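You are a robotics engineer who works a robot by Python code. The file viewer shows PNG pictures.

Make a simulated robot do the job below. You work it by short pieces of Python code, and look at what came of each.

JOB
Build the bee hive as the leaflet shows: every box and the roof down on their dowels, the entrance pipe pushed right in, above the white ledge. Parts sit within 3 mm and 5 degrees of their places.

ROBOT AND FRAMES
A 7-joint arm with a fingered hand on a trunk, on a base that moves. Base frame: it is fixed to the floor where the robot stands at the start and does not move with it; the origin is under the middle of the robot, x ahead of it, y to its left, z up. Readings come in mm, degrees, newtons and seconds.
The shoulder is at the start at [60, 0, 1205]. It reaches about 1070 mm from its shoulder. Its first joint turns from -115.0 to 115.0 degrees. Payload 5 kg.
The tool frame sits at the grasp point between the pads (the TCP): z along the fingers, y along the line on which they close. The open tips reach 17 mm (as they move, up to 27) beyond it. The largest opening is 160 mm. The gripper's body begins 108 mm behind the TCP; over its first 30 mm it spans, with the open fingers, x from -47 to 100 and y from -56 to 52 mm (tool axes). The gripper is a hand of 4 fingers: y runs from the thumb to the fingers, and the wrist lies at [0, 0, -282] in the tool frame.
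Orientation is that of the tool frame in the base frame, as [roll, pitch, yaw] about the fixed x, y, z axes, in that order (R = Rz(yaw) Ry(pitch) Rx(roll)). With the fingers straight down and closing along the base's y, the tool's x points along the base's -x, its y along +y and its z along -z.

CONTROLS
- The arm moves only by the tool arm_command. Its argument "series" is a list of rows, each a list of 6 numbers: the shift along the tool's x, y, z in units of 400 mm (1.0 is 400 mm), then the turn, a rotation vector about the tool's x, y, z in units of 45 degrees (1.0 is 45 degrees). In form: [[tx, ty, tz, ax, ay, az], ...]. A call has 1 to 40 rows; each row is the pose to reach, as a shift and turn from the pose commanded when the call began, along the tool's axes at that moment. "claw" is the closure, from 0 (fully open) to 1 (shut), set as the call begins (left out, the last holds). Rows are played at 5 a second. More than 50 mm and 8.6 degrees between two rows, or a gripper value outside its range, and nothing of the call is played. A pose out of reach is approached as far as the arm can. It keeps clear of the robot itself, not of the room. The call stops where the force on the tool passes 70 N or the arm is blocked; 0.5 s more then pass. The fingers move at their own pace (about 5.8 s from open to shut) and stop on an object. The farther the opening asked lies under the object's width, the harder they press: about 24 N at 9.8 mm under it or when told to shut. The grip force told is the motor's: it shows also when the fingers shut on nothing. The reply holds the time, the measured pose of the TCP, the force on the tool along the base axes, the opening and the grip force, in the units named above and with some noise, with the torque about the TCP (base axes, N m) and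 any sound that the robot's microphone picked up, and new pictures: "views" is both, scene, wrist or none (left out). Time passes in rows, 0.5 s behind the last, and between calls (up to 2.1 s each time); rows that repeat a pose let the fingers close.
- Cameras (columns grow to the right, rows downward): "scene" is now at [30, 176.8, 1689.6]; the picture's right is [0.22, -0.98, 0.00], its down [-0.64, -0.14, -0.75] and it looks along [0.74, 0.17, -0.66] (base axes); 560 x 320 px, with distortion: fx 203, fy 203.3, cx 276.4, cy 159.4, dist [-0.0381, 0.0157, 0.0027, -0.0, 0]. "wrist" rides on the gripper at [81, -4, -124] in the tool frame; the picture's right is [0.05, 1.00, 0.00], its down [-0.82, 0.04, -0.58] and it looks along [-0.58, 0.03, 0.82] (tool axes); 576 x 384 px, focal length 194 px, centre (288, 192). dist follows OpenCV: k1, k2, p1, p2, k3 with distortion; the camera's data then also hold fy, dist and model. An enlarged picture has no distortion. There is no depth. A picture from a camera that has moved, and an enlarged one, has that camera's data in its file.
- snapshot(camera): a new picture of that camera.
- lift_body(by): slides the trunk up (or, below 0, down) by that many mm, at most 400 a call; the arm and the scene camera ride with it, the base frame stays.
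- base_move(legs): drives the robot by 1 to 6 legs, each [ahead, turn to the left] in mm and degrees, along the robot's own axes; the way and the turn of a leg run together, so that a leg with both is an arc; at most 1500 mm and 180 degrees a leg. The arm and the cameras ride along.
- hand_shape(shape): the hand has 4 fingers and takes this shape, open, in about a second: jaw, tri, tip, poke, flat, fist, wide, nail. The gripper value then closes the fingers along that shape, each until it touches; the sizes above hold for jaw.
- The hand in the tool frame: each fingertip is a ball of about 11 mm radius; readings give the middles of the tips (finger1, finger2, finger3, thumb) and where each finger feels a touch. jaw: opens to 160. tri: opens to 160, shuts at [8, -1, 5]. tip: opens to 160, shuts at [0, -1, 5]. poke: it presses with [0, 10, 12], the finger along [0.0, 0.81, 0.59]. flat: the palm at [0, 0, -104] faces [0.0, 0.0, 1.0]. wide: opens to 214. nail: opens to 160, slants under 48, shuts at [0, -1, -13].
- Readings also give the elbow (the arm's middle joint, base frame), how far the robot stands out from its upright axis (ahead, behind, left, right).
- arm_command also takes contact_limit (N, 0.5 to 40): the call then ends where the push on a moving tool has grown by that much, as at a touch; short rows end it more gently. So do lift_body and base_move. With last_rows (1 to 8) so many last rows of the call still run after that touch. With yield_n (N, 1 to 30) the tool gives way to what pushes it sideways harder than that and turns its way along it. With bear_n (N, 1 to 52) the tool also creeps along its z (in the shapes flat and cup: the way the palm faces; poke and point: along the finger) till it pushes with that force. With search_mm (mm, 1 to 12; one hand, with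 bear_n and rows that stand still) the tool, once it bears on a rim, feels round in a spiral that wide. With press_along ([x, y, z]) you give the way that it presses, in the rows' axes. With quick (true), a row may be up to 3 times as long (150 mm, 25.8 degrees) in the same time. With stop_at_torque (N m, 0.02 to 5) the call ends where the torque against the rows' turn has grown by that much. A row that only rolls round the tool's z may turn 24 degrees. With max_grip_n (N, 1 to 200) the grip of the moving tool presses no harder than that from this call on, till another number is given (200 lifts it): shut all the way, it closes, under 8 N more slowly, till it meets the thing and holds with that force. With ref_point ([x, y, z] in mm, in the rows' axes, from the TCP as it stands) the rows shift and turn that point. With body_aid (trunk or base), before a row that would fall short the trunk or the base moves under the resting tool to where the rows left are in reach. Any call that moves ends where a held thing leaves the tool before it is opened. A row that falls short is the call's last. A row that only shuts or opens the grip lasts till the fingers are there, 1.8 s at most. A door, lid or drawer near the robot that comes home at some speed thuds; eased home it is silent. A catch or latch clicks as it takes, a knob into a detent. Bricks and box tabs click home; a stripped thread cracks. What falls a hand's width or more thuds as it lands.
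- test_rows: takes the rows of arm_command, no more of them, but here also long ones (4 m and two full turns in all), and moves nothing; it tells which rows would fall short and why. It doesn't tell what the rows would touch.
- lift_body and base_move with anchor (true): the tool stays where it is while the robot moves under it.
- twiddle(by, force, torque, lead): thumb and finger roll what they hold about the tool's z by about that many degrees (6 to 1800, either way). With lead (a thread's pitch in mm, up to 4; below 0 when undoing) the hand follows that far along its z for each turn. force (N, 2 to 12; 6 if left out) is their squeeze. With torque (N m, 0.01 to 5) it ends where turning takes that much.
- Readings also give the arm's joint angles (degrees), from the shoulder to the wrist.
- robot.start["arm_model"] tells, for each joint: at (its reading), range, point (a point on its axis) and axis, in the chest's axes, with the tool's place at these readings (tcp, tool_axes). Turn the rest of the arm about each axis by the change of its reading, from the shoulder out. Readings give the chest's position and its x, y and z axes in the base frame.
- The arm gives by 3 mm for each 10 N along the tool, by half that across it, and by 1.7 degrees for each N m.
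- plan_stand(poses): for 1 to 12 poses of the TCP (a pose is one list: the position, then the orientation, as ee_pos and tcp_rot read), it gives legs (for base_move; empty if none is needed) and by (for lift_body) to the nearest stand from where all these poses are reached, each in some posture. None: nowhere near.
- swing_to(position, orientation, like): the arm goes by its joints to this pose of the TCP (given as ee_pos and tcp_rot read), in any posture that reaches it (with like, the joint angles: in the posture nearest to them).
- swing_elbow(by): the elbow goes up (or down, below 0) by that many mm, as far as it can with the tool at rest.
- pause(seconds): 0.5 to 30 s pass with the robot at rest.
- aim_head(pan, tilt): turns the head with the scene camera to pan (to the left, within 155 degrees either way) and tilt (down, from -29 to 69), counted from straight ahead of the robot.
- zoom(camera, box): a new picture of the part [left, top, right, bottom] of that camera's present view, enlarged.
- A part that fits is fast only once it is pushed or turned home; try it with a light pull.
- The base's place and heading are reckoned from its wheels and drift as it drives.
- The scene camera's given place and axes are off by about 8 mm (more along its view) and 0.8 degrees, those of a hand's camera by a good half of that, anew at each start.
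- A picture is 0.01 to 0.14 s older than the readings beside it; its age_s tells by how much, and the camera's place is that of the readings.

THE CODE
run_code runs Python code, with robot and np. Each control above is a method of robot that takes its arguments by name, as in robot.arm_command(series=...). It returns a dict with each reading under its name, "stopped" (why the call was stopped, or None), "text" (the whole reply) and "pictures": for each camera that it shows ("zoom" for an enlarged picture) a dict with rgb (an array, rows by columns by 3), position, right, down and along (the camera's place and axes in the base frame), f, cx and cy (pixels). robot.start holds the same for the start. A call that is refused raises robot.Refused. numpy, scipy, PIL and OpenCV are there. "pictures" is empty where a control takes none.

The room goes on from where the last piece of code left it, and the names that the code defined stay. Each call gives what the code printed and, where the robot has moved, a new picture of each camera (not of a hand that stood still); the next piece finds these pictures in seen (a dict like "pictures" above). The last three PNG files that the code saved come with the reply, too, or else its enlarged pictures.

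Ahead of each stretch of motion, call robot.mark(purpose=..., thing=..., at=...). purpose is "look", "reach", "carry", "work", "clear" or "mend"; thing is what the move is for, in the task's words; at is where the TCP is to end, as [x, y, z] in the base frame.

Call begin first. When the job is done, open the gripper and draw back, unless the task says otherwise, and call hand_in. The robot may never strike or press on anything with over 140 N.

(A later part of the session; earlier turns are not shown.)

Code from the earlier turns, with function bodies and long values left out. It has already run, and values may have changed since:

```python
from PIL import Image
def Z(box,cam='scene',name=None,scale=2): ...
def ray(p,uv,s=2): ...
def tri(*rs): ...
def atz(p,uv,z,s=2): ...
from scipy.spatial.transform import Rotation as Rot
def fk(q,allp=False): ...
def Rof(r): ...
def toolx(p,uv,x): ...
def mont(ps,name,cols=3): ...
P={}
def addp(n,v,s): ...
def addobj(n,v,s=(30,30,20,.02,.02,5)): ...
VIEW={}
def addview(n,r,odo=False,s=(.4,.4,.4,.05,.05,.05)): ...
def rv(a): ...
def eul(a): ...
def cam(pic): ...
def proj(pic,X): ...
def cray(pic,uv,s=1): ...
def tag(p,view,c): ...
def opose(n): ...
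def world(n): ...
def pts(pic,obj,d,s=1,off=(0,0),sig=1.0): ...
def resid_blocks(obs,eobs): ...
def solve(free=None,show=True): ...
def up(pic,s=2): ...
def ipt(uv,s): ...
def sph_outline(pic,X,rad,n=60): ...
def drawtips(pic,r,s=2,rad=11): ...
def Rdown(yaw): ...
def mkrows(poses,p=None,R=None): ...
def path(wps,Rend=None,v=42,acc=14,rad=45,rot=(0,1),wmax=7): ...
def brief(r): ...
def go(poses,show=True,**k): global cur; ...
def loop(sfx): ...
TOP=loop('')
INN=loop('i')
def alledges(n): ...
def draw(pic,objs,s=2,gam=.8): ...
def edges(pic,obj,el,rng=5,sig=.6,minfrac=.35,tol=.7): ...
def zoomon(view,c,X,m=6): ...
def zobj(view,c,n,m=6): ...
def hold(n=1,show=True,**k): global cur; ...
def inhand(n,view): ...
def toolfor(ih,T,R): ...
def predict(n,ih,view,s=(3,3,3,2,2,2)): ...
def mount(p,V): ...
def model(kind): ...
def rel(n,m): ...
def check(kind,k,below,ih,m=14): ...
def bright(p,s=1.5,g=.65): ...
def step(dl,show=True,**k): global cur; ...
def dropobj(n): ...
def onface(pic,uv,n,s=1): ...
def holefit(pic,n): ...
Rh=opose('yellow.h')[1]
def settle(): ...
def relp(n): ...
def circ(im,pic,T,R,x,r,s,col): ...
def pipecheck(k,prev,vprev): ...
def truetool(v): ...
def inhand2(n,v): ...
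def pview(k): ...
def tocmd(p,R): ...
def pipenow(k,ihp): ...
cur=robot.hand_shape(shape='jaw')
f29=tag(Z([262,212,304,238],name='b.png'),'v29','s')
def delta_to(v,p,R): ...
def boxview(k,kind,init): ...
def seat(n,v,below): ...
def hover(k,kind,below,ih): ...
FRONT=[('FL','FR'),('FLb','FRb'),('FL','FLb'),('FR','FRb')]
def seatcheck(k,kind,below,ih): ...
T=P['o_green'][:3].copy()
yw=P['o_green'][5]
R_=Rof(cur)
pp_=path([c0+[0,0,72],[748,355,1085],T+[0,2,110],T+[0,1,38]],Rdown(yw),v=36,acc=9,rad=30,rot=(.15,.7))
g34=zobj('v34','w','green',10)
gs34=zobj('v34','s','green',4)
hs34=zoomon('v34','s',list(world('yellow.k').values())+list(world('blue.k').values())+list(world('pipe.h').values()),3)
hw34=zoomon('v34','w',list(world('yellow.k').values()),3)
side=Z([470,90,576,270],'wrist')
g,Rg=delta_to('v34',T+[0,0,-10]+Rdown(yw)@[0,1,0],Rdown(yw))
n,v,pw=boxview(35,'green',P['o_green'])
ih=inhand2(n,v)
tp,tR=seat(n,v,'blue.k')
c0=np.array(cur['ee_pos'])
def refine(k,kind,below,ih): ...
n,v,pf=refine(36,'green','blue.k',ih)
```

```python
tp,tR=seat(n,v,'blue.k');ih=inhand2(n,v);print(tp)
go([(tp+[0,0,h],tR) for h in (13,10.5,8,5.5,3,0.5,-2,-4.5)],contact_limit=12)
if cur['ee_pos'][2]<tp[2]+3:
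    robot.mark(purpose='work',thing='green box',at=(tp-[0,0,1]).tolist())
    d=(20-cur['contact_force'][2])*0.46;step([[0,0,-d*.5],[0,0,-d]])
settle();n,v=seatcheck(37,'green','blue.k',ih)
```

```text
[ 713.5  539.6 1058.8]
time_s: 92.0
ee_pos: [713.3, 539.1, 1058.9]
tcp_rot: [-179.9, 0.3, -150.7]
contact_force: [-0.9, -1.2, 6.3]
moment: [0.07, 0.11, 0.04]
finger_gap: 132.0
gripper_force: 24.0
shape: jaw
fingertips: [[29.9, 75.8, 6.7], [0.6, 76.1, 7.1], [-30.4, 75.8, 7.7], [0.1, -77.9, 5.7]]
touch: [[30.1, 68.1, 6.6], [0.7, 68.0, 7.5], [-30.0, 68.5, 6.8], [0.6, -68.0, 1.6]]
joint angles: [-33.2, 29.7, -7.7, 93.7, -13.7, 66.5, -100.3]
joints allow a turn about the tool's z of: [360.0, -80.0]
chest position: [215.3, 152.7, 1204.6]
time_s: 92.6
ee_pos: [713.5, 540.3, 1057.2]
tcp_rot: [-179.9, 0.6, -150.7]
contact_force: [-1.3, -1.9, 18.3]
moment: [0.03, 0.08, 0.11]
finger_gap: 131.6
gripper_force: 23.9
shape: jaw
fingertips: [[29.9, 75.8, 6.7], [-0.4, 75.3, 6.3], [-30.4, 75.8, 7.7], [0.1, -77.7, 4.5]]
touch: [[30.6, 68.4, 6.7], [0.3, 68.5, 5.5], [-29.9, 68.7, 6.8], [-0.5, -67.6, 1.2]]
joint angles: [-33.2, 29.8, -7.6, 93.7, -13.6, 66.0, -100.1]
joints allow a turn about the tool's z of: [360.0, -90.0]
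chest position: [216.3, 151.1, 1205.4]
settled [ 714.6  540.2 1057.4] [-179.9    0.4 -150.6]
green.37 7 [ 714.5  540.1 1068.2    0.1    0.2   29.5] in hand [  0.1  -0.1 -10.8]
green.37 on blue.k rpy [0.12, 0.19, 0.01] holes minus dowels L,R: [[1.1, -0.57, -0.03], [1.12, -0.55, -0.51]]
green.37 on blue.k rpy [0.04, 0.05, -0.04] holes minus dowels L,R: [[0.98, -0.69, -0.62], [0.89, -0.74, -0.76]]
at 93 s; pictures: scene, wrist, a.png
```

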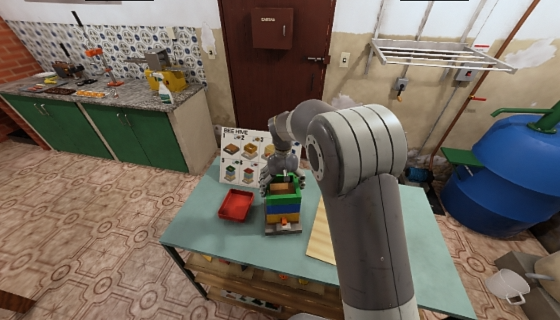

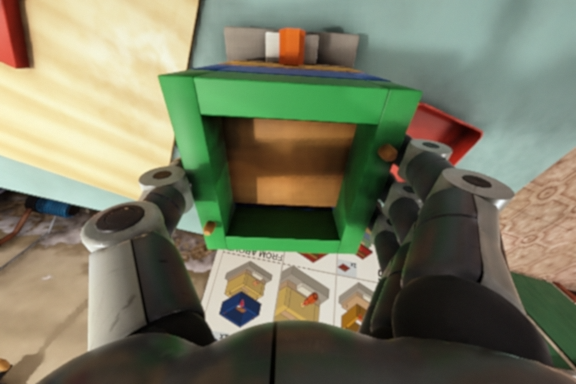

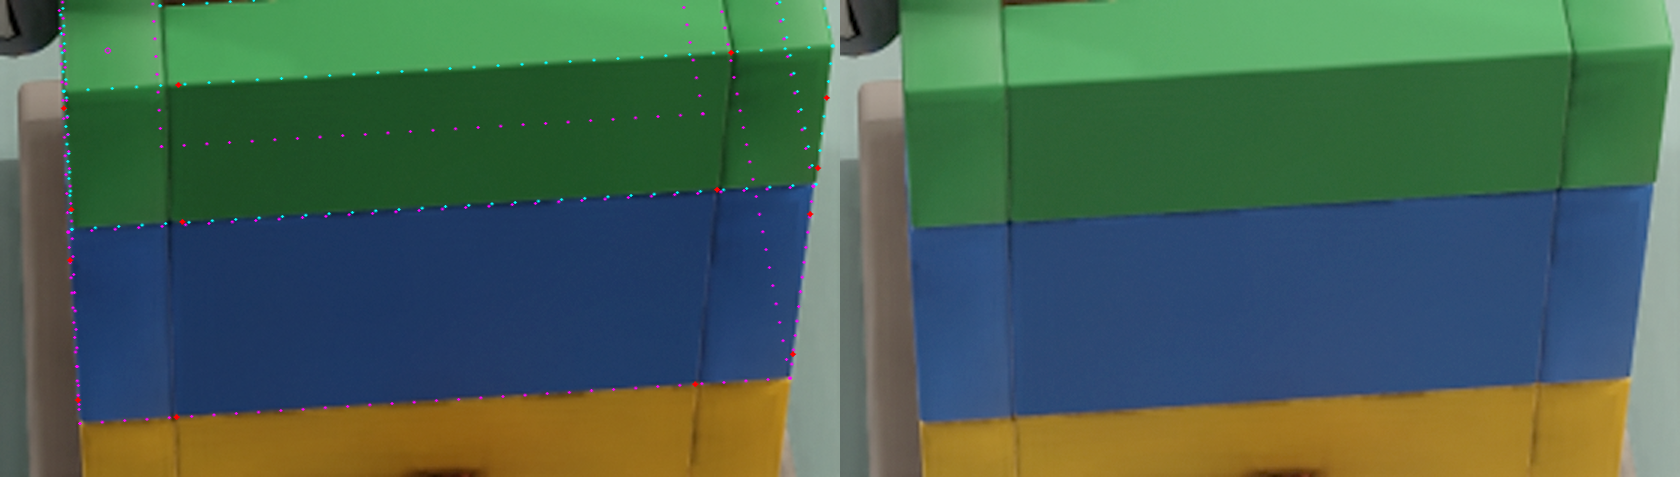

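```python
addobj('green.k',np.r_[P['o_green.37'][:2],1068.3,0,0,P['o_green.37'][5]],(2,2,.5,.02,.02,1))
T=P['o_roof'][:3].copy();yw=P['o_roof'][5];c0=np.array(cur['ee_pos']);R_=Rof(cur);print(T)
robot.mark(purpose='clear',thing='green box',at=(c0+[0,0,52]).tolist())
go([(c0+[-.3,-.3,h],R_) for h in (5,8,9,10,18,36,60)],claw=0.08,show=False);print(cur['finger_gap'],cur['contact_force']);settle()
addview('v38',cur,s=(.8,.8,.8,.15,.15,.15));g38=zobj('v38','w','green.k',10)
robot.mark(purpose='reach',thing='roof',at=(T+[0,0,20]).tolist())
pp_=path([[740,400,1125],[765,290,1105],T+[0,5,135],T+[0,0,62]],Rdown(yw-90),v=34,acc=10,rad=50,rot=(.08,.82),wmax=8)
print(len(pp_),robot.test_rows(series=mkrows(pp_+[(T+[0,0,19],pp_[-1][1]),(P['o_green.k'][:3]+[0,0,85],Rdown(29.5-90)),(P['o_green.k'][:3]+[0,0,30],Rdown(29.5-90))]))['text'])
go(pp_,claw=0.68);settle()
addview('v39',cur,s=(.8,.8,.8,.15,.15,.15));r39=zobj('v39','w','roof',10);hs39=zoomon('v39','s',list(world('green.k').values())+list(world('pipe.h').values()),3);gs39=zobj('v39','s','green.k',3)
mont([draw(r39,['roof'],1.5),draw(g38,['green.k'],1.5),draw(hs39,['green.k'],1.5),bright(Z([262,212,304,238]))],'a.png',2)
```

```text
[777.9 130.9 884.3]
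146.7 [-0.6, -0.6, 0.2]
settled [ 713.4  539.2 1108.1] [-179.6    0.1 -150.8]
23 every row is in reach
fingertips at the last pose, as now bent (base frame): [[773.0, 607.0, 1092.0], [788.0, 581.0, 1092.0], [803.0, 555.0, 1091.0], [639.0, 497.0, 1094.0]]
time_s: 99.4
ee_pos: [776.5, 131.8, 945.7]
tcp_rot: [-180.0, -0.1, 92.4]
contact_force: [-0.6, 0.3, 0.3]
moment: [-0.03, 0.0, 0.03]
finger_gap: 51.1
gripper_force: 0.1
shape: jaw
fingertips: [[29.6, 35.2, 5.9], [0.7, 35.5, 5.5], [-29.6, 36.1, 6.2], [0.0, -39.0, 4.2]]
joint angles: [-9.1, 35.2, -31.9, 111.5, 15.1, 47.7, -41.1]
joints allow a turn about the tool's z of: [290.0, -190.0]
chest position: [216.9, 153.6, 1204.3]
settled [776.6 130.9 945.3] [-179.9   -0.    92.3]
at 99 s; pictures: scene, wrist, a.png
```

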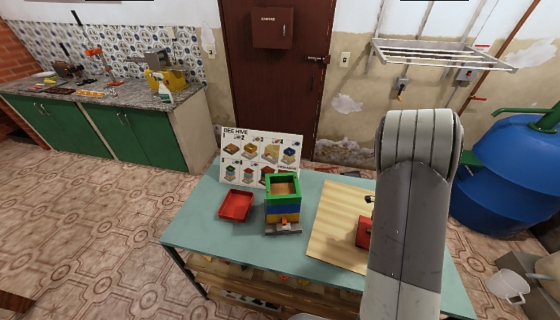

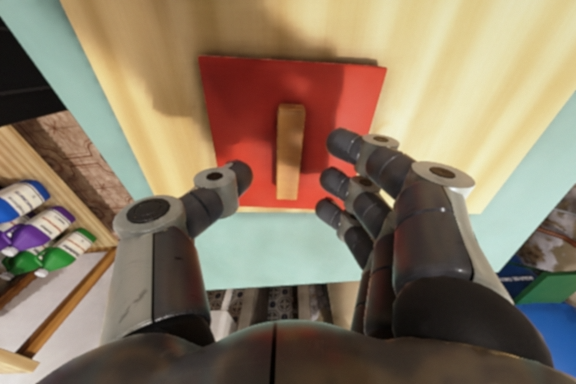

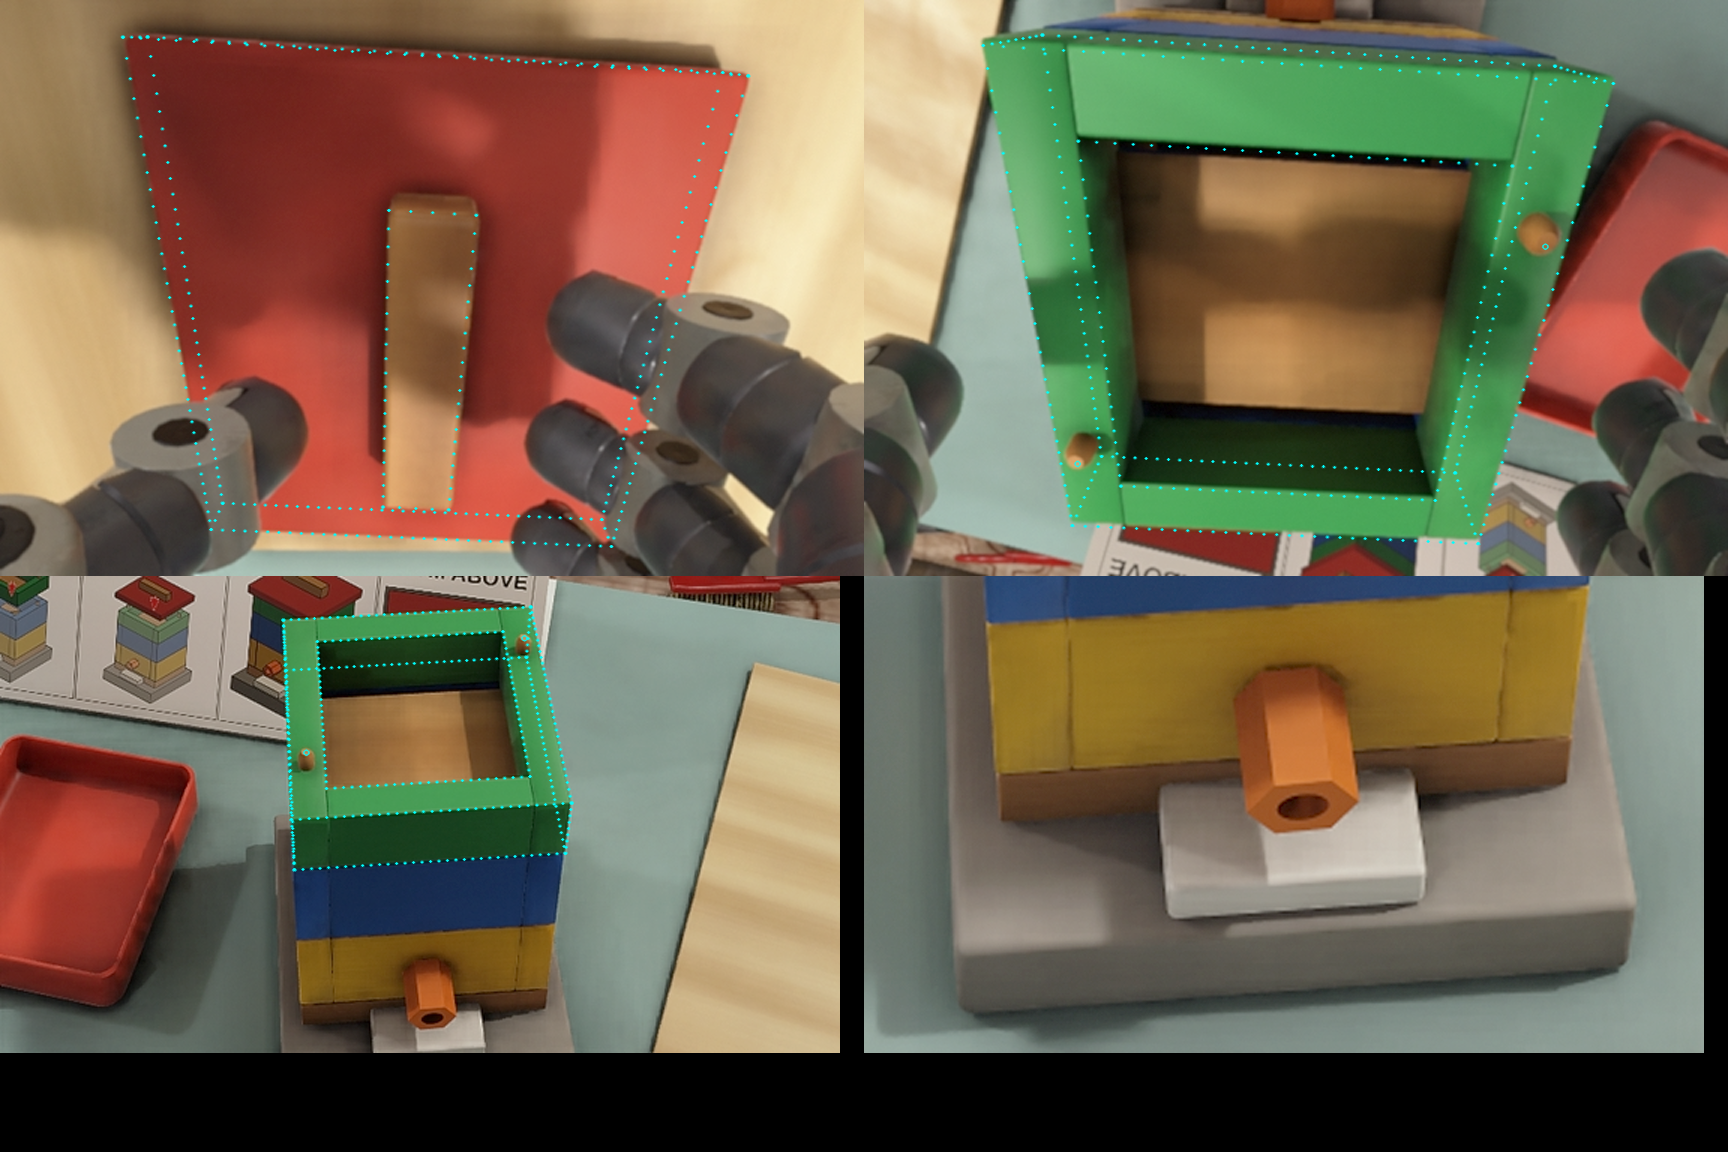

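```python
RE=TOP+loop('h')
edges(g38,'green.k',TOP+INN,rng=4);edges(gs39,'green.k',TOP+INN+[('FLb','FRb')],rng=3);edges(hs39,'yellow.k',FRONT[1:],rng=3);edges(hs39,'blue.k',FRONT[1:],rng=3);print(edges(r39,'roof',RE,rng=4,sig=.8))
solve(['o_green.k','vw_v38','vw_v39','vs_v39'],show=['o_green.k','vw_v38','vw_v39','vs_v39'])
g,Rg=delta_to('v39',T+[0,0,20]+Rdown(yw-90)@[0,.8,0],Rdown(yw-90))
go(path([g+[0,0,25],g],Rg,v=18,acc=8,rot=(0,.5)),show=False);print(cur['ee_pos'],cur['contact_force'],cur['stopped'],cur.get('touch'))
hold(1,claw=1.0);settle()
def roofview(k,init):
    v='v%d'%k;n='roof.%d'%k;addobj(n,init,(3,3,3,3,3,2));pw=zobj(v,'w',n,12)
    for rng in(10,5,3): ne=edges(pw,n,RE,rng=rng,sig=.8,minfrac=.22);solve(['o_'+n],show=False)
    print(n,len(ne),P['o_'+n],'in hand',inhand2(n,v)[0]);return n,v,pw
addview('v40',cur,s=(.8,.8,.8,.15,.15,.15));n,v,pw=roofview(40,P['o_roof']);ih=inhand2(n,v)
Image.fromarray(draw(pw,[n],2)).save('a.png')
```

```text
[('FL', 'FR'), ('FR', 'BR'), ('BR', 'BL'), ('BL', 'FL'), ('FLh', 'FRh'), ('FRh', 'BRh'), ('BRh', 'BLh'), ('BLh', 'FLh')]
cost 40.2 n 69
o_green.k [713.82, 539.26, 1068.52, -0.0, 0.0, 29.38] +- [0.35, 0.23, 0.36, 0.02, 0.02, 0.09]
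vw_v38 [0.14, -0.09, -0.08, -0.03, -0.14, 0.03] +- [0.45, 0.44, 0.43, 0.12, 0.11, 0.1]
vw_v39 [-0.88, -0.27, 0.7, 0.03, -0.01, 0.02] +- [0.36, 0.42, 0.32, 0.12, 0.11, 0.1]
vs_v39 [0.06, -0.11, -0.08, -0.02, 0.0, -0.01] +- [0.26, 0.25, 0.28, 0.02, 0.02, 0.03]
[780.3, 133.1, 905.8] [-0.1, -0.6, -0.9] None None
time_s: 103.1
ee_pos: [779.8, 132.4, 905.3]
tcp_rot: [179.9, -0.1, 92.4]
contact_force: [0.5, 0.9, -0.6]
mean force: [-0.05, 0.09, 0.15]
moment: [0.04, -0.05, 0.0]
finger_gap: 19.1
gripper_force: 24.0
shape: jaw
fingertips: [[30.1, 18.4, 6.0], [-0.2, 17.2, 6.0], [-30.2, 17.6, 5.9], [-0.4, -22.2, 2.5]]
touch: [[30.1, 9.1, 6.0], [0.8, 9.1, 6.4], [-30.4, 8.9, 5.6], [-0.2, -13.3, 3.4]]
joint angles: [-7.2, 39.8, -29.5, 111.2, 20.4, 43.1, -42.8]
joints allow a turn about the tool's z of: [280.0, -190.0]
chest position: [216.8, 153.5, 1204.7]
settled [779.1 132.2 904. ] [180.   -0.   92.4]
roof.40 8 [777.9 131.9 884.3  -0.   -0.1   2.4] in hand [-0.3 -1.2 19.7]
at 103 s; pictures: scene, wrist, a.png
```

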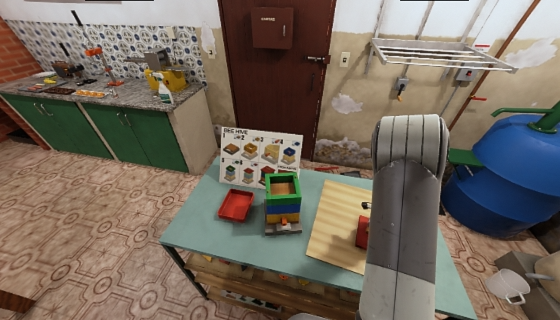

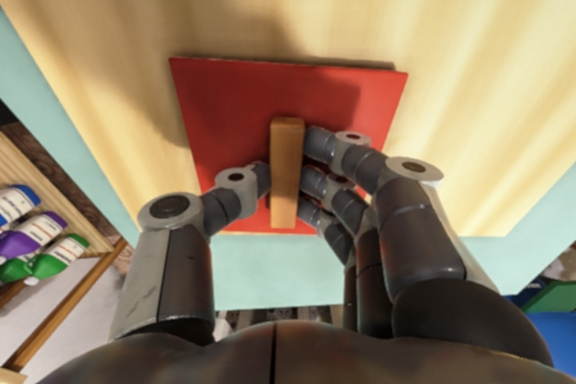

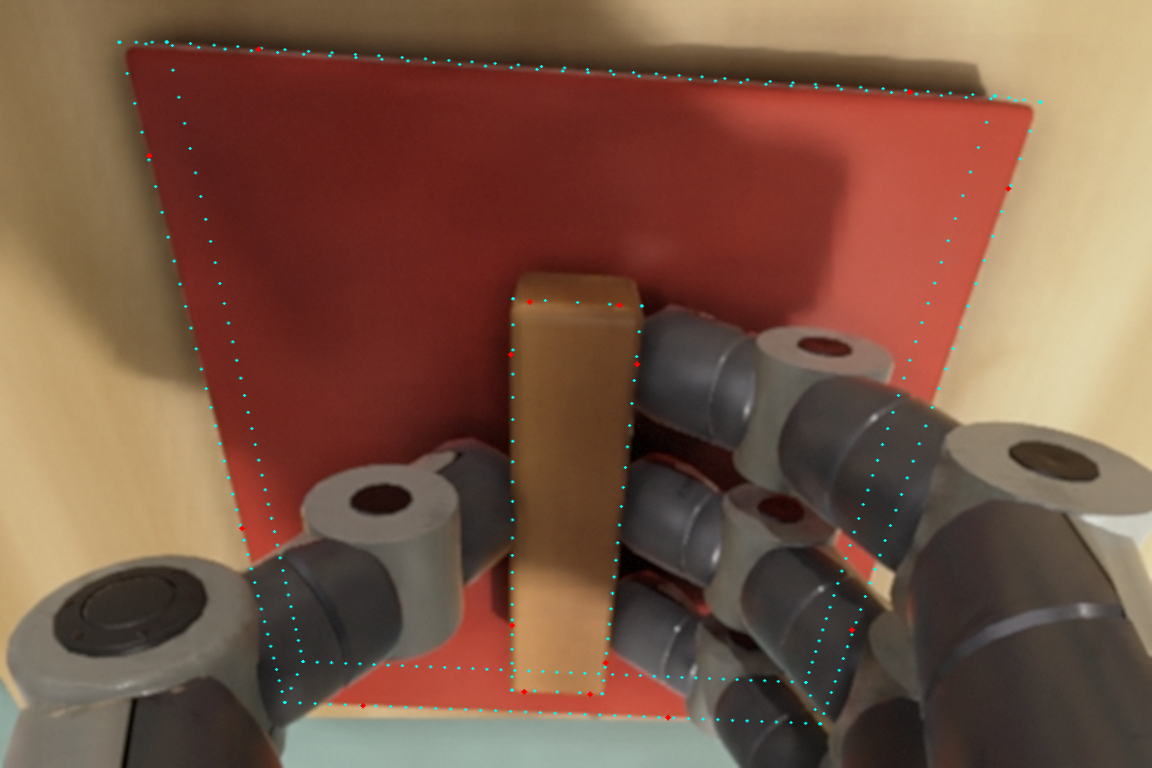

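```python
addp('Hr',16,.3)
tp,tR=seat(n,v,'green.k');c0=np.array(cur['ee_pos']);print(tp)
robot.mark(purpose='carry',thing='roof',at=tp.tolist())
go(path([c0+[0,4,110],[755,320,1160],tp+[0,0,58],tp+[0,0,22]],tR,v=36,acc=8,rad=50,rot=(.2,.85)));settle()
addview('v41',cur,s=(.8,.8,.8,.15,.15,.15));V=VIEW['v41']
n,v,pw=roofview(41,np.r_[V['p']+V['R']@ih[0],Rot.from_matrix(V['R']@ih[1]).as_euler('xyz',degrees=True)]);rel(n,'green.k')
ps=zoomon(v,'s',list(world(n).values())+list(world('green.k').values()),3)
mont([draw(p,[n,'green.k'],1.5) for p in (pw,ps)],'a.png',2)
```

```text
[ 714.8  540.1 1104.3]
time_s: 107.6
ee_pos: [714.8, 540.4, 1127.1]
tcp_rot: [-179.9, -0.3, 119.3]
contact_force: [0.1, -0.6, -2.4]
moment: [-0.02, 0.0, 0.02]
finger_gap: 19.1
gripper_force: 24.5
shape: jaw
fingertips: [[30.1, 18.4, 6.0], [-0.2, 17.6, 6.0], [-30.2, 17.6, 5.9], [-0.4, -22.2, 2.5]]
touch: [[29.2, 9.8, 6.3], [-0.1, 9.4, 5.9], [-29.9, 7.9, 5.3], [-0.5, -12.5, 4.5]]
joint angles: [-45.7, 27.3, -25.1, 89.1, -9.7, 78.5, -20.5]
joints allow a turn about the tool's z of: [280.0, -170.0]
chest position: [216.8, 153.4, 1204.4]
settled [ 712.6  538.9 1128.1] [-179.9   -0.3  119.3]
roof.41 8 [ 711.9  538.1 1108.2   -0.     1.4   29.3] in hand [-0.5 -1.  20. ]
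roof.41 on green.k rpy [-0.01, 1.38, -0.13] holes minus dowels L,R: [[-2.48, 0.01, 24.47], [-2.77, -0.15, 22.8]]
at 108 s; pictures: scene, wrist, a.png
```

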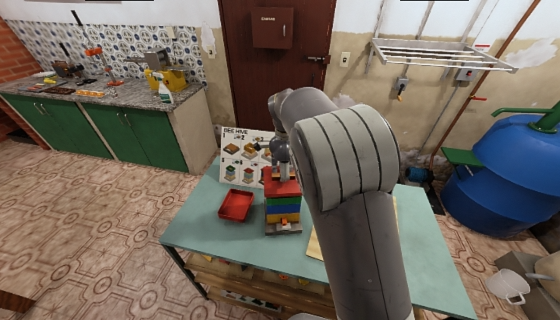

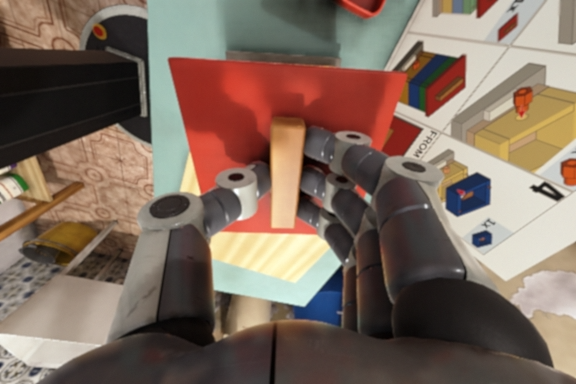

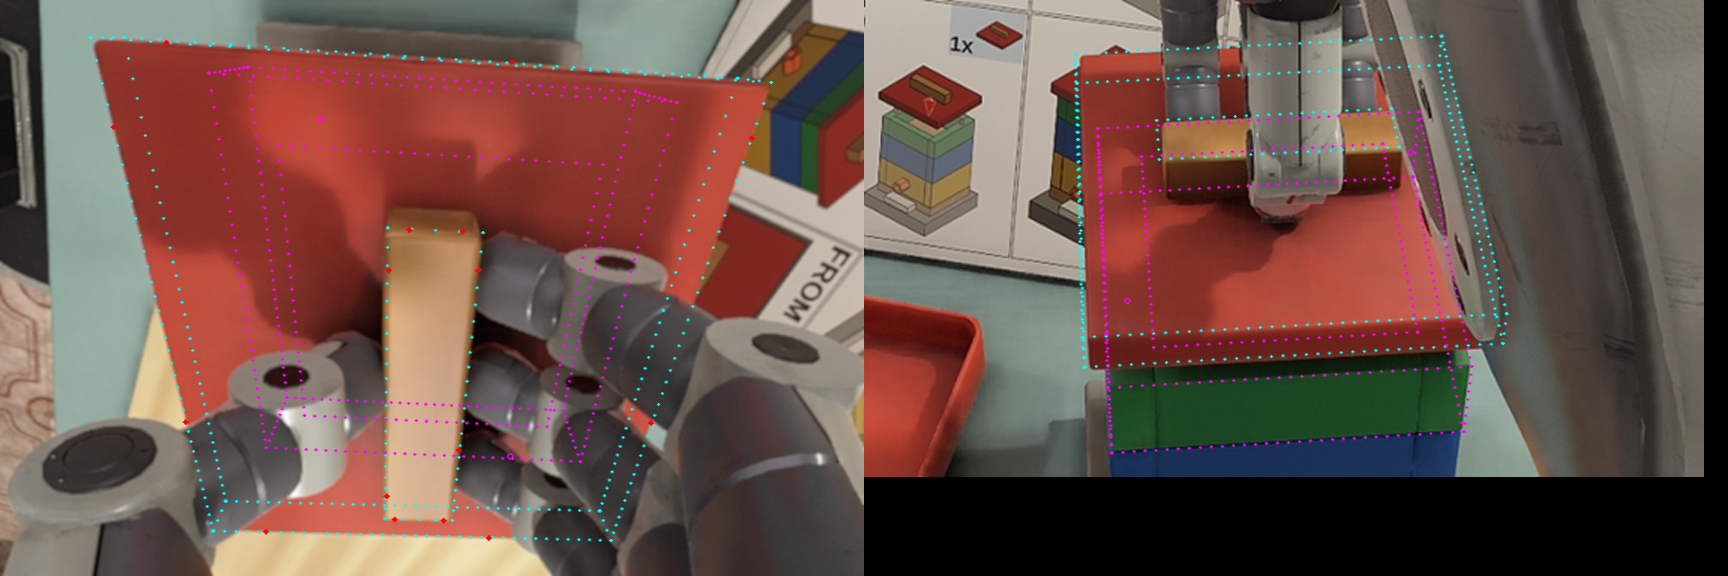

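```python
addp('vw_'+v,[0]*6,[1.2,1.2,1.2,.15,.15,.15]);addp('vs_'+v,[0]*6,[.6,.6,.6,.05,.05,.05])
print(edges(ps,n,[('FL','FR'),('BL','FL'),('BR','BL'),('FLb','FRb'),('FLh','FRh'),('BRh','BLh'),('BLh','FLh')],rng=5,sig=1,minfrac=.25))
print(edges(ps,'green.k',FRONT,rng=4,sig=.8))
st=zoomon(v,'s',[world('blue.k')[k] for k in('FL','FR')]+[world('yellow.k')[k] for k in('FLb','FRb')],3)
print(edges(st,'blue.k',FRONT[1:],rng=4,sig=.8),edges(st,'yellow.k',FRONT[1:],rng=4,sig=.8))
solve(['o_'+n,'vw_'+v,'vs_'+v],show=['o_'+n,'vw_'+v,'vs_'+v]);rel(n,'green.k')
Image.fromarray(draw(ps,[n,'green.k'],2.5)).save('a.png')
```

```text
[('FL', 'FR'), ('BL', 'FL'), ('BR', 'BL'), ('FLb', 'FRb'), ('FLh', 'FRh'), ('BRh', 'BLh'), ('BLh', 'FLh')]
[('FL', 'FR'), ('FLb', 'FRb'), ('FL', 'FLb'), ('FR', 'FRb')]
[('FLb', 'FRb'), ('FL', 'FLb'), ('FR', 'FRb')] [('FLb', 'FRb'), ('FL', 'FLb'), ('FR', 'FRb')]
cost 47.0 n 57
o_roof.41 [711.88, 536.08, 1107.72, -0.06, 1.19, 29.24] +- [0.7, 0.48, 0.83, 0.21, 0.21, 0.18]
vw_v41 [-1.62, -1.0, 0.46, -0.03, -0.04, 0.02] +- [0.45, 0.78, 0.83, 0.14, 0.14, 0.14]
vs_v41 [0.13, -0.1, -0.37, -0.01, -0.01, 0.0] +- [0.48, 0.46, 0.5, 0.04, 0.03, 0.04]
roof.41 on green.k rpy [-0.06, 1.19, -0.14] holes minus dowels L,R: [[-3.42, -1.76, 23.86], [-3.73, -1.93, 22.53]]
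at 108 s; pictures: a.png
```

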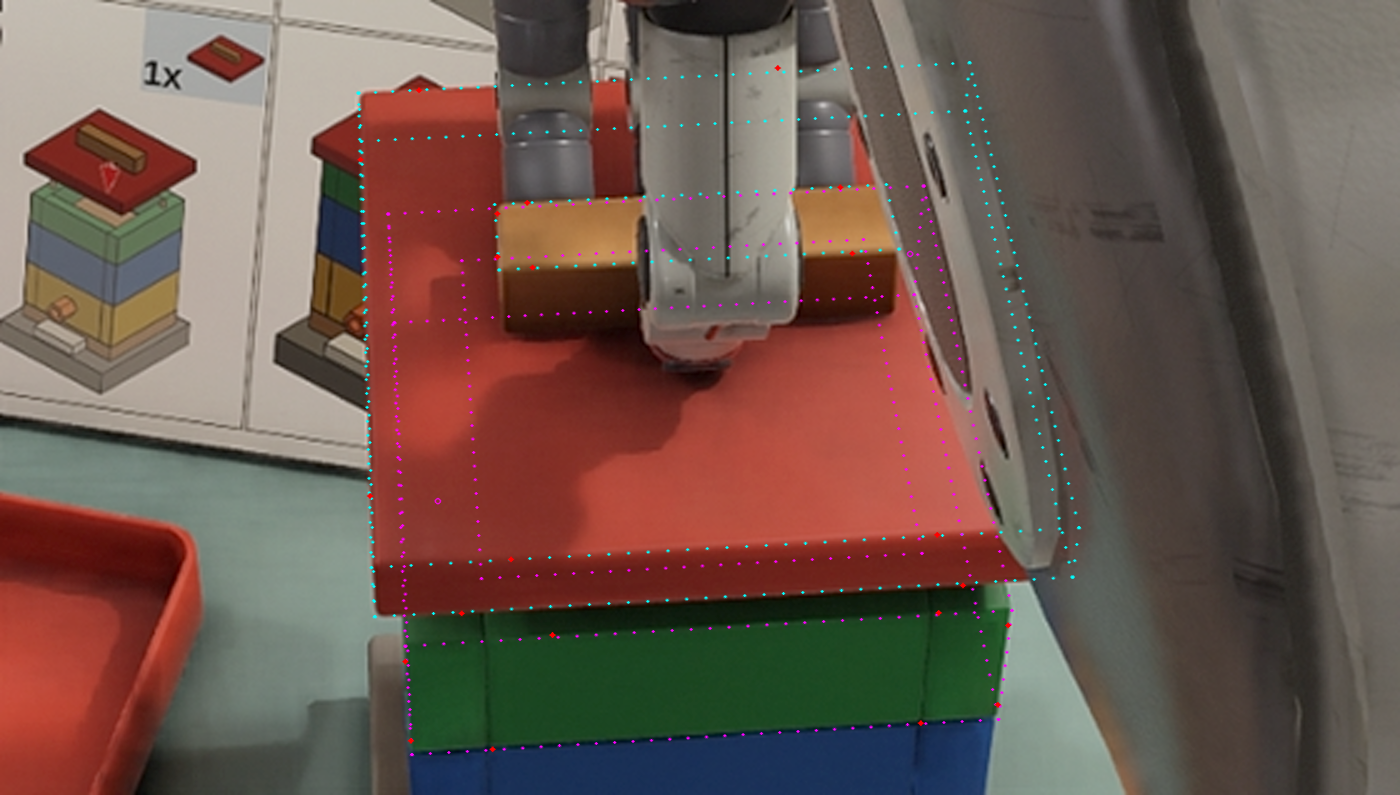

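```python
tp,tR=seat(n,v,'green.k');ih=inhand2(n,v);print(tp)
go([(tp+[0,0,h],tR) for h in (17,12.5)]);settle()
def roofcheck(k,ih):
    v='v%d'%k;addview(v,cur,s=(1.2,1.2,1.2,.15,.15,.15));V=VIEW[v];addp('vs_'+v,[0]*6,[.6,.6,.6,.05,.05,.05])
    n,v,pw=roofview(k,np.r_[V['p']+V['R']@ih[0],Rot.from_matrix(V['R']@ih[1]).as_euler('xyz',degrees=True)]);rel(n,'green.k')
    ps=zoomon(v,'s',list(world(n).values())+list(world('green.k').values()),3)
    edges(ps,n,[('FL','FR'),('BL','FL'),('BR','BL'),('FLb','FRb'),('FLh','FRh'),('BRh','BLh'),('BLh','FLh')],rng=6,sig=1,minfrac=.25);edges(ps,'green.k',FRONT[1:],rng=4,sig=.8)
    st=zoomon(v,'s',[world('blue.k')[k] for k in('FL','FR')]+[world('yellow.k')[k] for k in('FLb','FRb')],3)
    edges(st,'blue.k',FRONT[1:],rng=5,sig=.8);edges(st,'yellow.k',FRONT[1:],rng=5,sig=.8)
    solve(['o_'+n,'vw_'+v,'vs_'+v],show=['vw_'+v]);rel(n,'green.k')
    Image.fromarray(draw(ps,[n,'green.k'],2)).save('a.png');return n,v
n,v=roofcheck(42,ih)
```

```text
[ 714.2  541.9 1105. ]
time_s: 108.3
ee_pos: [716.2, 542.7, 1116.1]
tcp_rot: [178.8, -0.2, 119.6]
contact_force: [-0.1, -0.5, -1.9]
moment: [0.05, 0.0, 0.01]
finger_gap: 19.1
gripper_force: 23.8
shape: jaw
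fingertips: [[30.1, 18.4, 6.0], [-0.2, 17.6, 6.0], [-30.2, 17.6, 5.9], [-0.4, -22.2, 2.5]]
touch: [[29.7, 10.0, 6.3], [-0.1, 8.4, 5.9], [-29.7, 9.2, 7.2], [0.1, -13.3, 4.4]]
joint angles: [-46.0, 27.4, -24.9, 90.5, -8.4, 75.0, -19.3]
joints allow a turn about the tool's z of: [280.0, -170.0]
chest position: [216.8, 153.3, 1204.4]
settled [ 716.   543.5 1116.5] [178.7  -0.2 119.7]
roof.42 8 [ 715.7  542.9 1096.5   -0.     0.1   29.5] in hand [-0.4 -1.  20. ]
roof.42 on green.k rpy [-0.04, 0.07, 0.11] holes minus dowels L,R: [[3.3, 2.14, 11.99], [3.53, 2.28, 11.99]]
cost 41.5 n 55
vw_v42 [-1.76, -1.39, 0.82, 0.02, -0.02, 0.05] +- [0.44, 0.76, 0.85, 0.14, 0.14, 0.13]
roof.42 on green.k rpy [-0.01, -0.01, 0.06] holes minus dowels L,R: [[1.85, 0.34, 11.09], [1.99, 0.42, 11.13]]
at 108 s; pictures: scene, wrist, a.png
```

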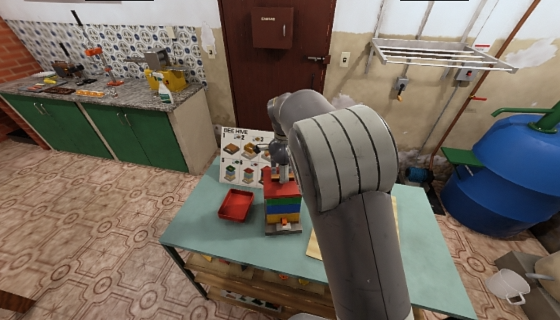

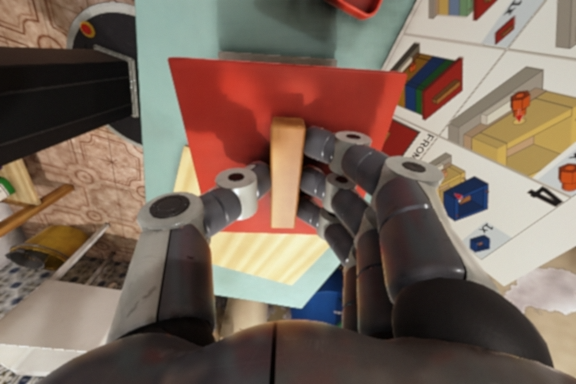

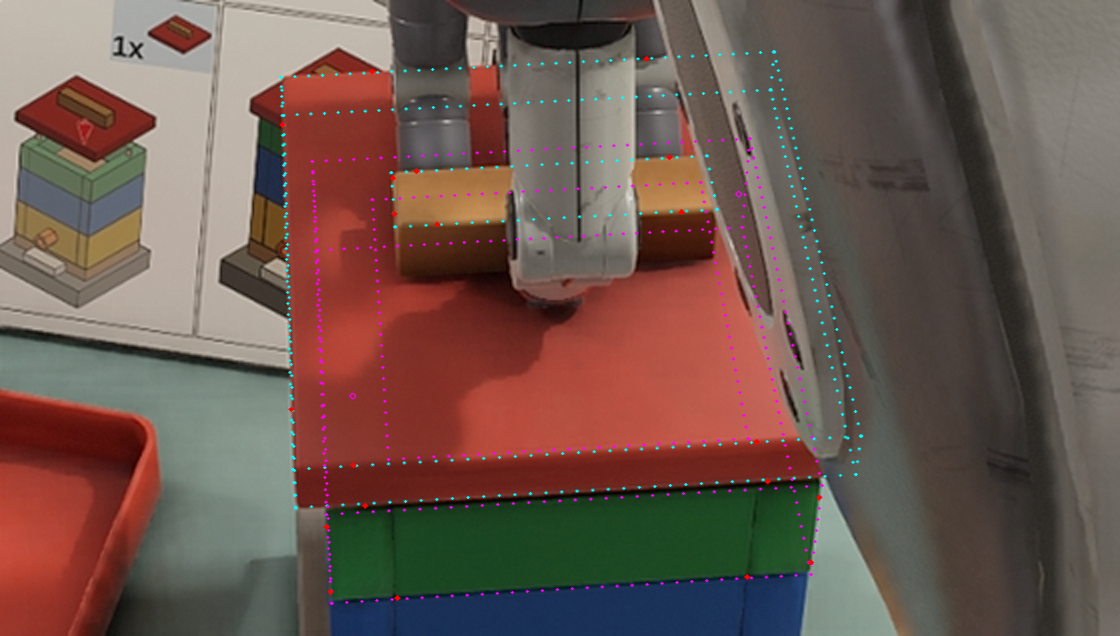

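```python
tp,tR=seat(n,v,'green.k');ih=inhand2(n,v);tp=tp+Rh@[0,-.3,0];print(tp)
go([(tp+[0,0,h],tR) for h in (10.5,8.5,6,3.5,1,-1.5,-4)],contact_limit=10);settle()
n,v=roofcheck(43,ih)
```

```text
[ 714.7  541.9 1105.4]
time_s: 109.9
ee_pos: [715.2, 541.5, 1106.5]
tcp_rot: [178.8, -0.3, 119.6]
contact_force: [0.2, -0.3, 6.0]
moment: [-0.09, 0.15, 0.01]
finger_gap: 19.4
gripper_force: 24.1
shape: jaw
fingertips: [[30.1, 18.4, 6.0], [-0.2, 17.6, 6.0], [-30.2, 17.6, 5.9], [-0.4, -22.2, 2.5]]
touch: [[30.2, 9.8, 5.8], [0.2, 9.6, 6.2], [-30.9, 9.6, 5.9], [-0.9, -15.2, 7.4]]
joint angles: [-45.8, 27.8, -24.6, 91.5, -7.6, 73.2, -18.9]
joints allow a turn about the tool's z of: [280.0, -170.0]
chest position: [216.3, 153.0, 1204.6]
settled [ 713.5  541.8 1106. ] [178.8  -0.3 119.5]
roof.43 8 [ 713.   541.2 1086.3    0.2    0.    29.5] in hand [-0.4 -1.1 19.7]
roof.43 on green.k rpy [0.16, 0.02, 0.11] holes minus dowels L,R: [[0.16, 2.09, 1.91], [0.39, 2.23, 1.56]]
cost 46.9 n 55
vw_v43 [-1.72, -0.5, 0.28, -0.02, -0.07, 0.01] +- [0.45, 0.75, 0.85, 0.14, 0.14, 0.13]
roof.43 on green.k rpy [0.04, -0.12, 0.11] holes minus dowels L,R: [[-0.28, 0.13, 1.48], [-0.06, 0.26, 1.53]]
at 110 s; pictures: scene, wrist, a.png
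```

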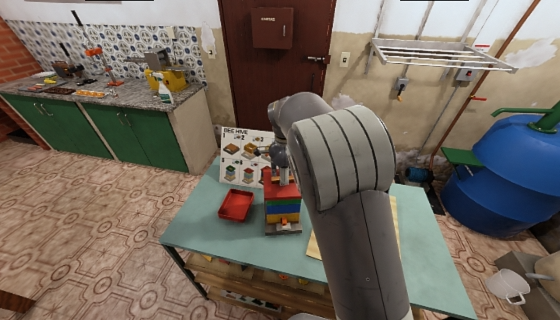

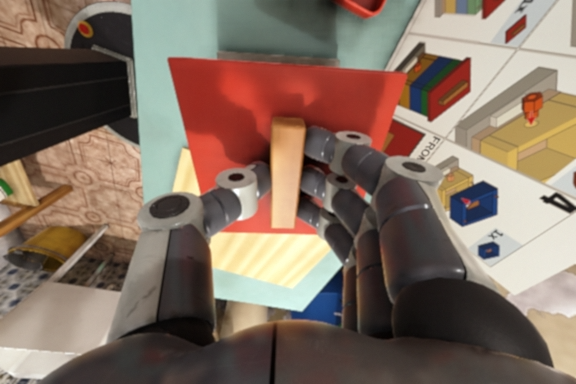

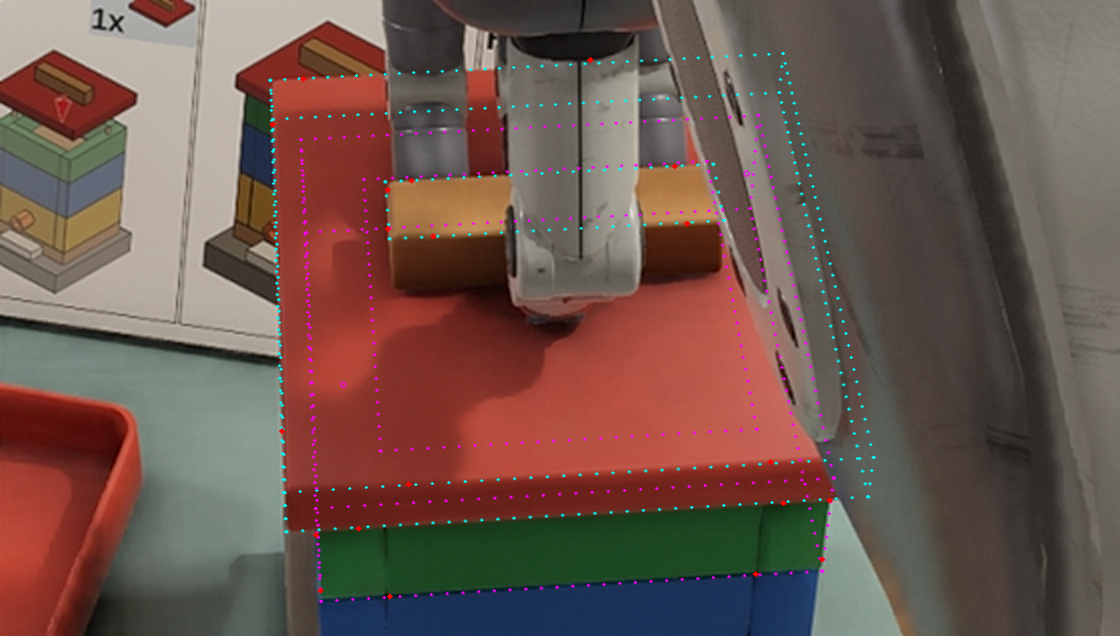

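```python
robot.mark(purpose='work',thing='roof',at=(tp-[0,0,1]).tolist())
ih=inhand2(n,v)
step([[0,0,-4],[0,0,-8]]);settle()
n,v=roofcheck(44,ih)
```

```text
time_s: 110.5
ee_pos: [715.1, 541.4, 1106.2]
tcp_rot: [178.7, -0.3, 119.6]
contact_force: [-1.0, -0.2, 25.1]
moment: [-0.26, 0.22, -0.02]
finger_gap: 19.6
gripper_force: 24.6
shape: jaw
fingertips: [[30.1, 18.4, 6.0], [-0.2, 17.6, 6.0], [-30.2, 17.6, 5.9], [0.4, -20.9, 2.7]]
touch: [[29.6, 9.9, 6.2], [-0.1, 11.4, 8.6], [-31.0, 10.9, 8.2], [-0.8, -17.0, 10.1]]
joint angles: [-45.7, 28.0, -24.5, 91.4, -7.5, 73.1, -18.9]
joints allow a turn about the tool's z of: [280.0, -170.0]
chest position: [214.8, 151.4, 1204.5]
settled [ 713.5  541.7 1105.6] [178.7  -0.4 119.5]
roof.44 8 [ 713.4  541.3 1086.2    0.1    0.3   29.3] in hand [-0.4 -0.7 19.4]
roof.44 on green.k rpy [0.13, 0.33, -0.08] holes minus dowels L,R: [[0.62, 2.11, 2.0], [0.46, 2.02, 1.33]]
cost 42.7 n 55
vw_v44 [-1.69, -0.84, 0.3, -0.03, -0.06, -0.0] +- [0.44, 0.75, 0.85, 0.14, 0.14, 0.13]
roof.44 on green.k rpy [0.04, 0.13, -0.0] holes minus dowels L,R: [[-0.17, 0.14, 1.5], [-0.18, 0.13, 1.26]]
at 111 s; pictures: scene, wrist, a.png
```

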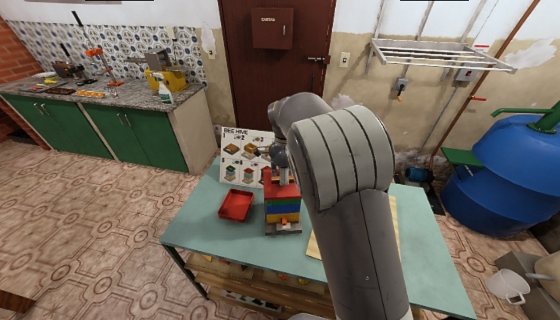

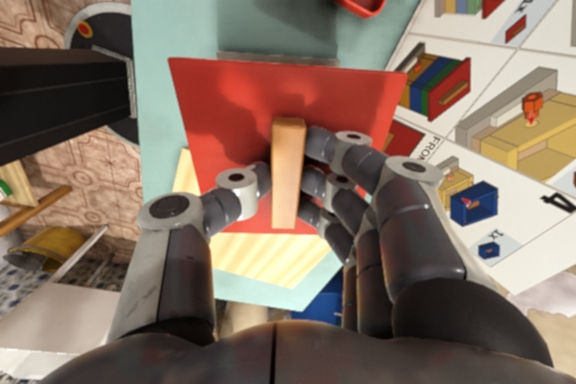

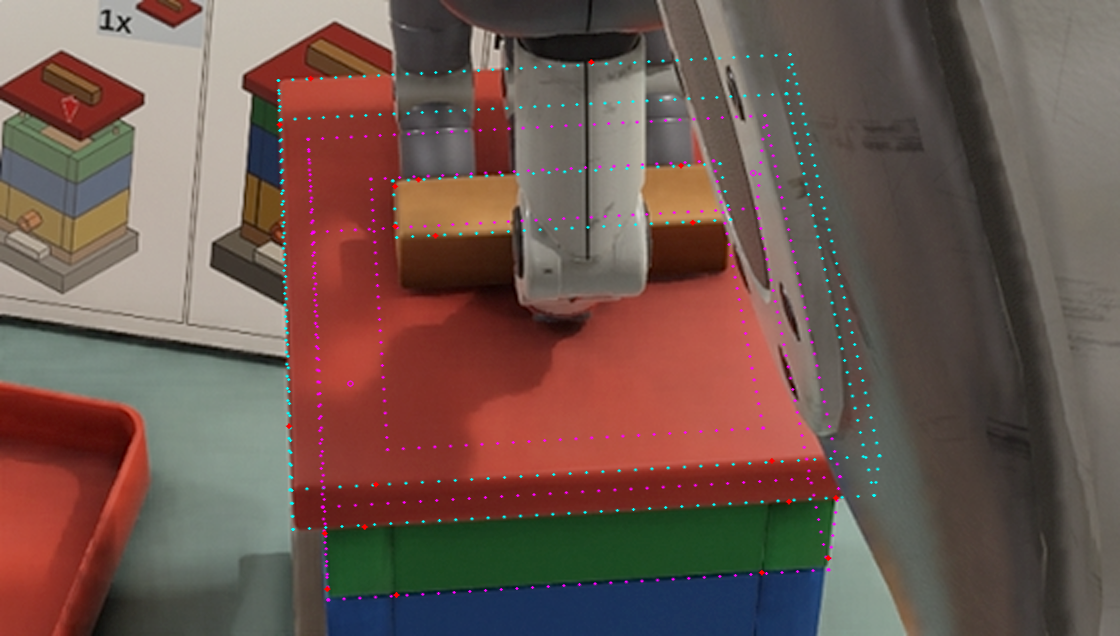

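```python
c0=np.array(cur['ee_pos']);R_=Rof(cur)
robot.mark(purpose='clear',thing='roof',at=[700,230,1205])
pre=[(c0+[0,0,h],R_) for h in (6,11,12)]
go(pre,claw=0.72,show=False);print(cur['finger_gap'],cur['contact_force'],cur['gripper_force'],cur['time_s'])
if cur['finger_gap']<28: hold(1,claw=0.72)
settle()
go(path([c0+[0,0,85],[700,230,1205]],R_,v=36,acc=9,rad=40),claw=0.3);settle()
addview('v45',cur,s=(1.2,1.2,1.2,.15,.15,.15));addp('vs_v45',[0]*6,[.6,.6,.6,.05,.05,.05])
hs=zoomon('v45','s',list(world('roof.44').values())+list(world('pipe.h').values()),5);f45=tag(Z([262,212,304,238]),'v45','s');rs45=zobj('v45','s','roof.44',6)
mont([up(hs,1.5),draw(rs45,['roof.44','green.k'],1.5),bright(f45),bright(f29)],'a.png',2)
```

```text
45.9 [0.4, -0.3, 1.3] 0.2 111.6
settled [ 713.6  542.1 1106.5] [178.8  -0.3 119.6]
time_s: 115.1
ee_pos: [699.6, 228.8, 1206.0]
tcp_rot: [178.8, -0.4, 119.6]
contact_force: [-0.1, 0.1, -1.2]
moment: [-0.03, -0.01, 0.03]
finger_gap: 111.1
gripper_force: 0.1
shape: jaw
fingertips: [[30.2, 65.9, 6.8], [0.2, 66.3, 7.3], [-30.3, 65.9, 6.8], [0.4, -69.5, 4.3]]
joint angles: [-30.5, 0.8, -35.9, 110.3, -21.6, 80.4, -45.4]
joints allow a turn about the tool's z of: [210.0, -120.0]
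chest position: [217.2, 153.2, 1204.1]
settled [ 700.9  229.1 1205.5] [178.7  -0.3 119.5]
at 115 s; pictures: scene, wrist, a.png
```

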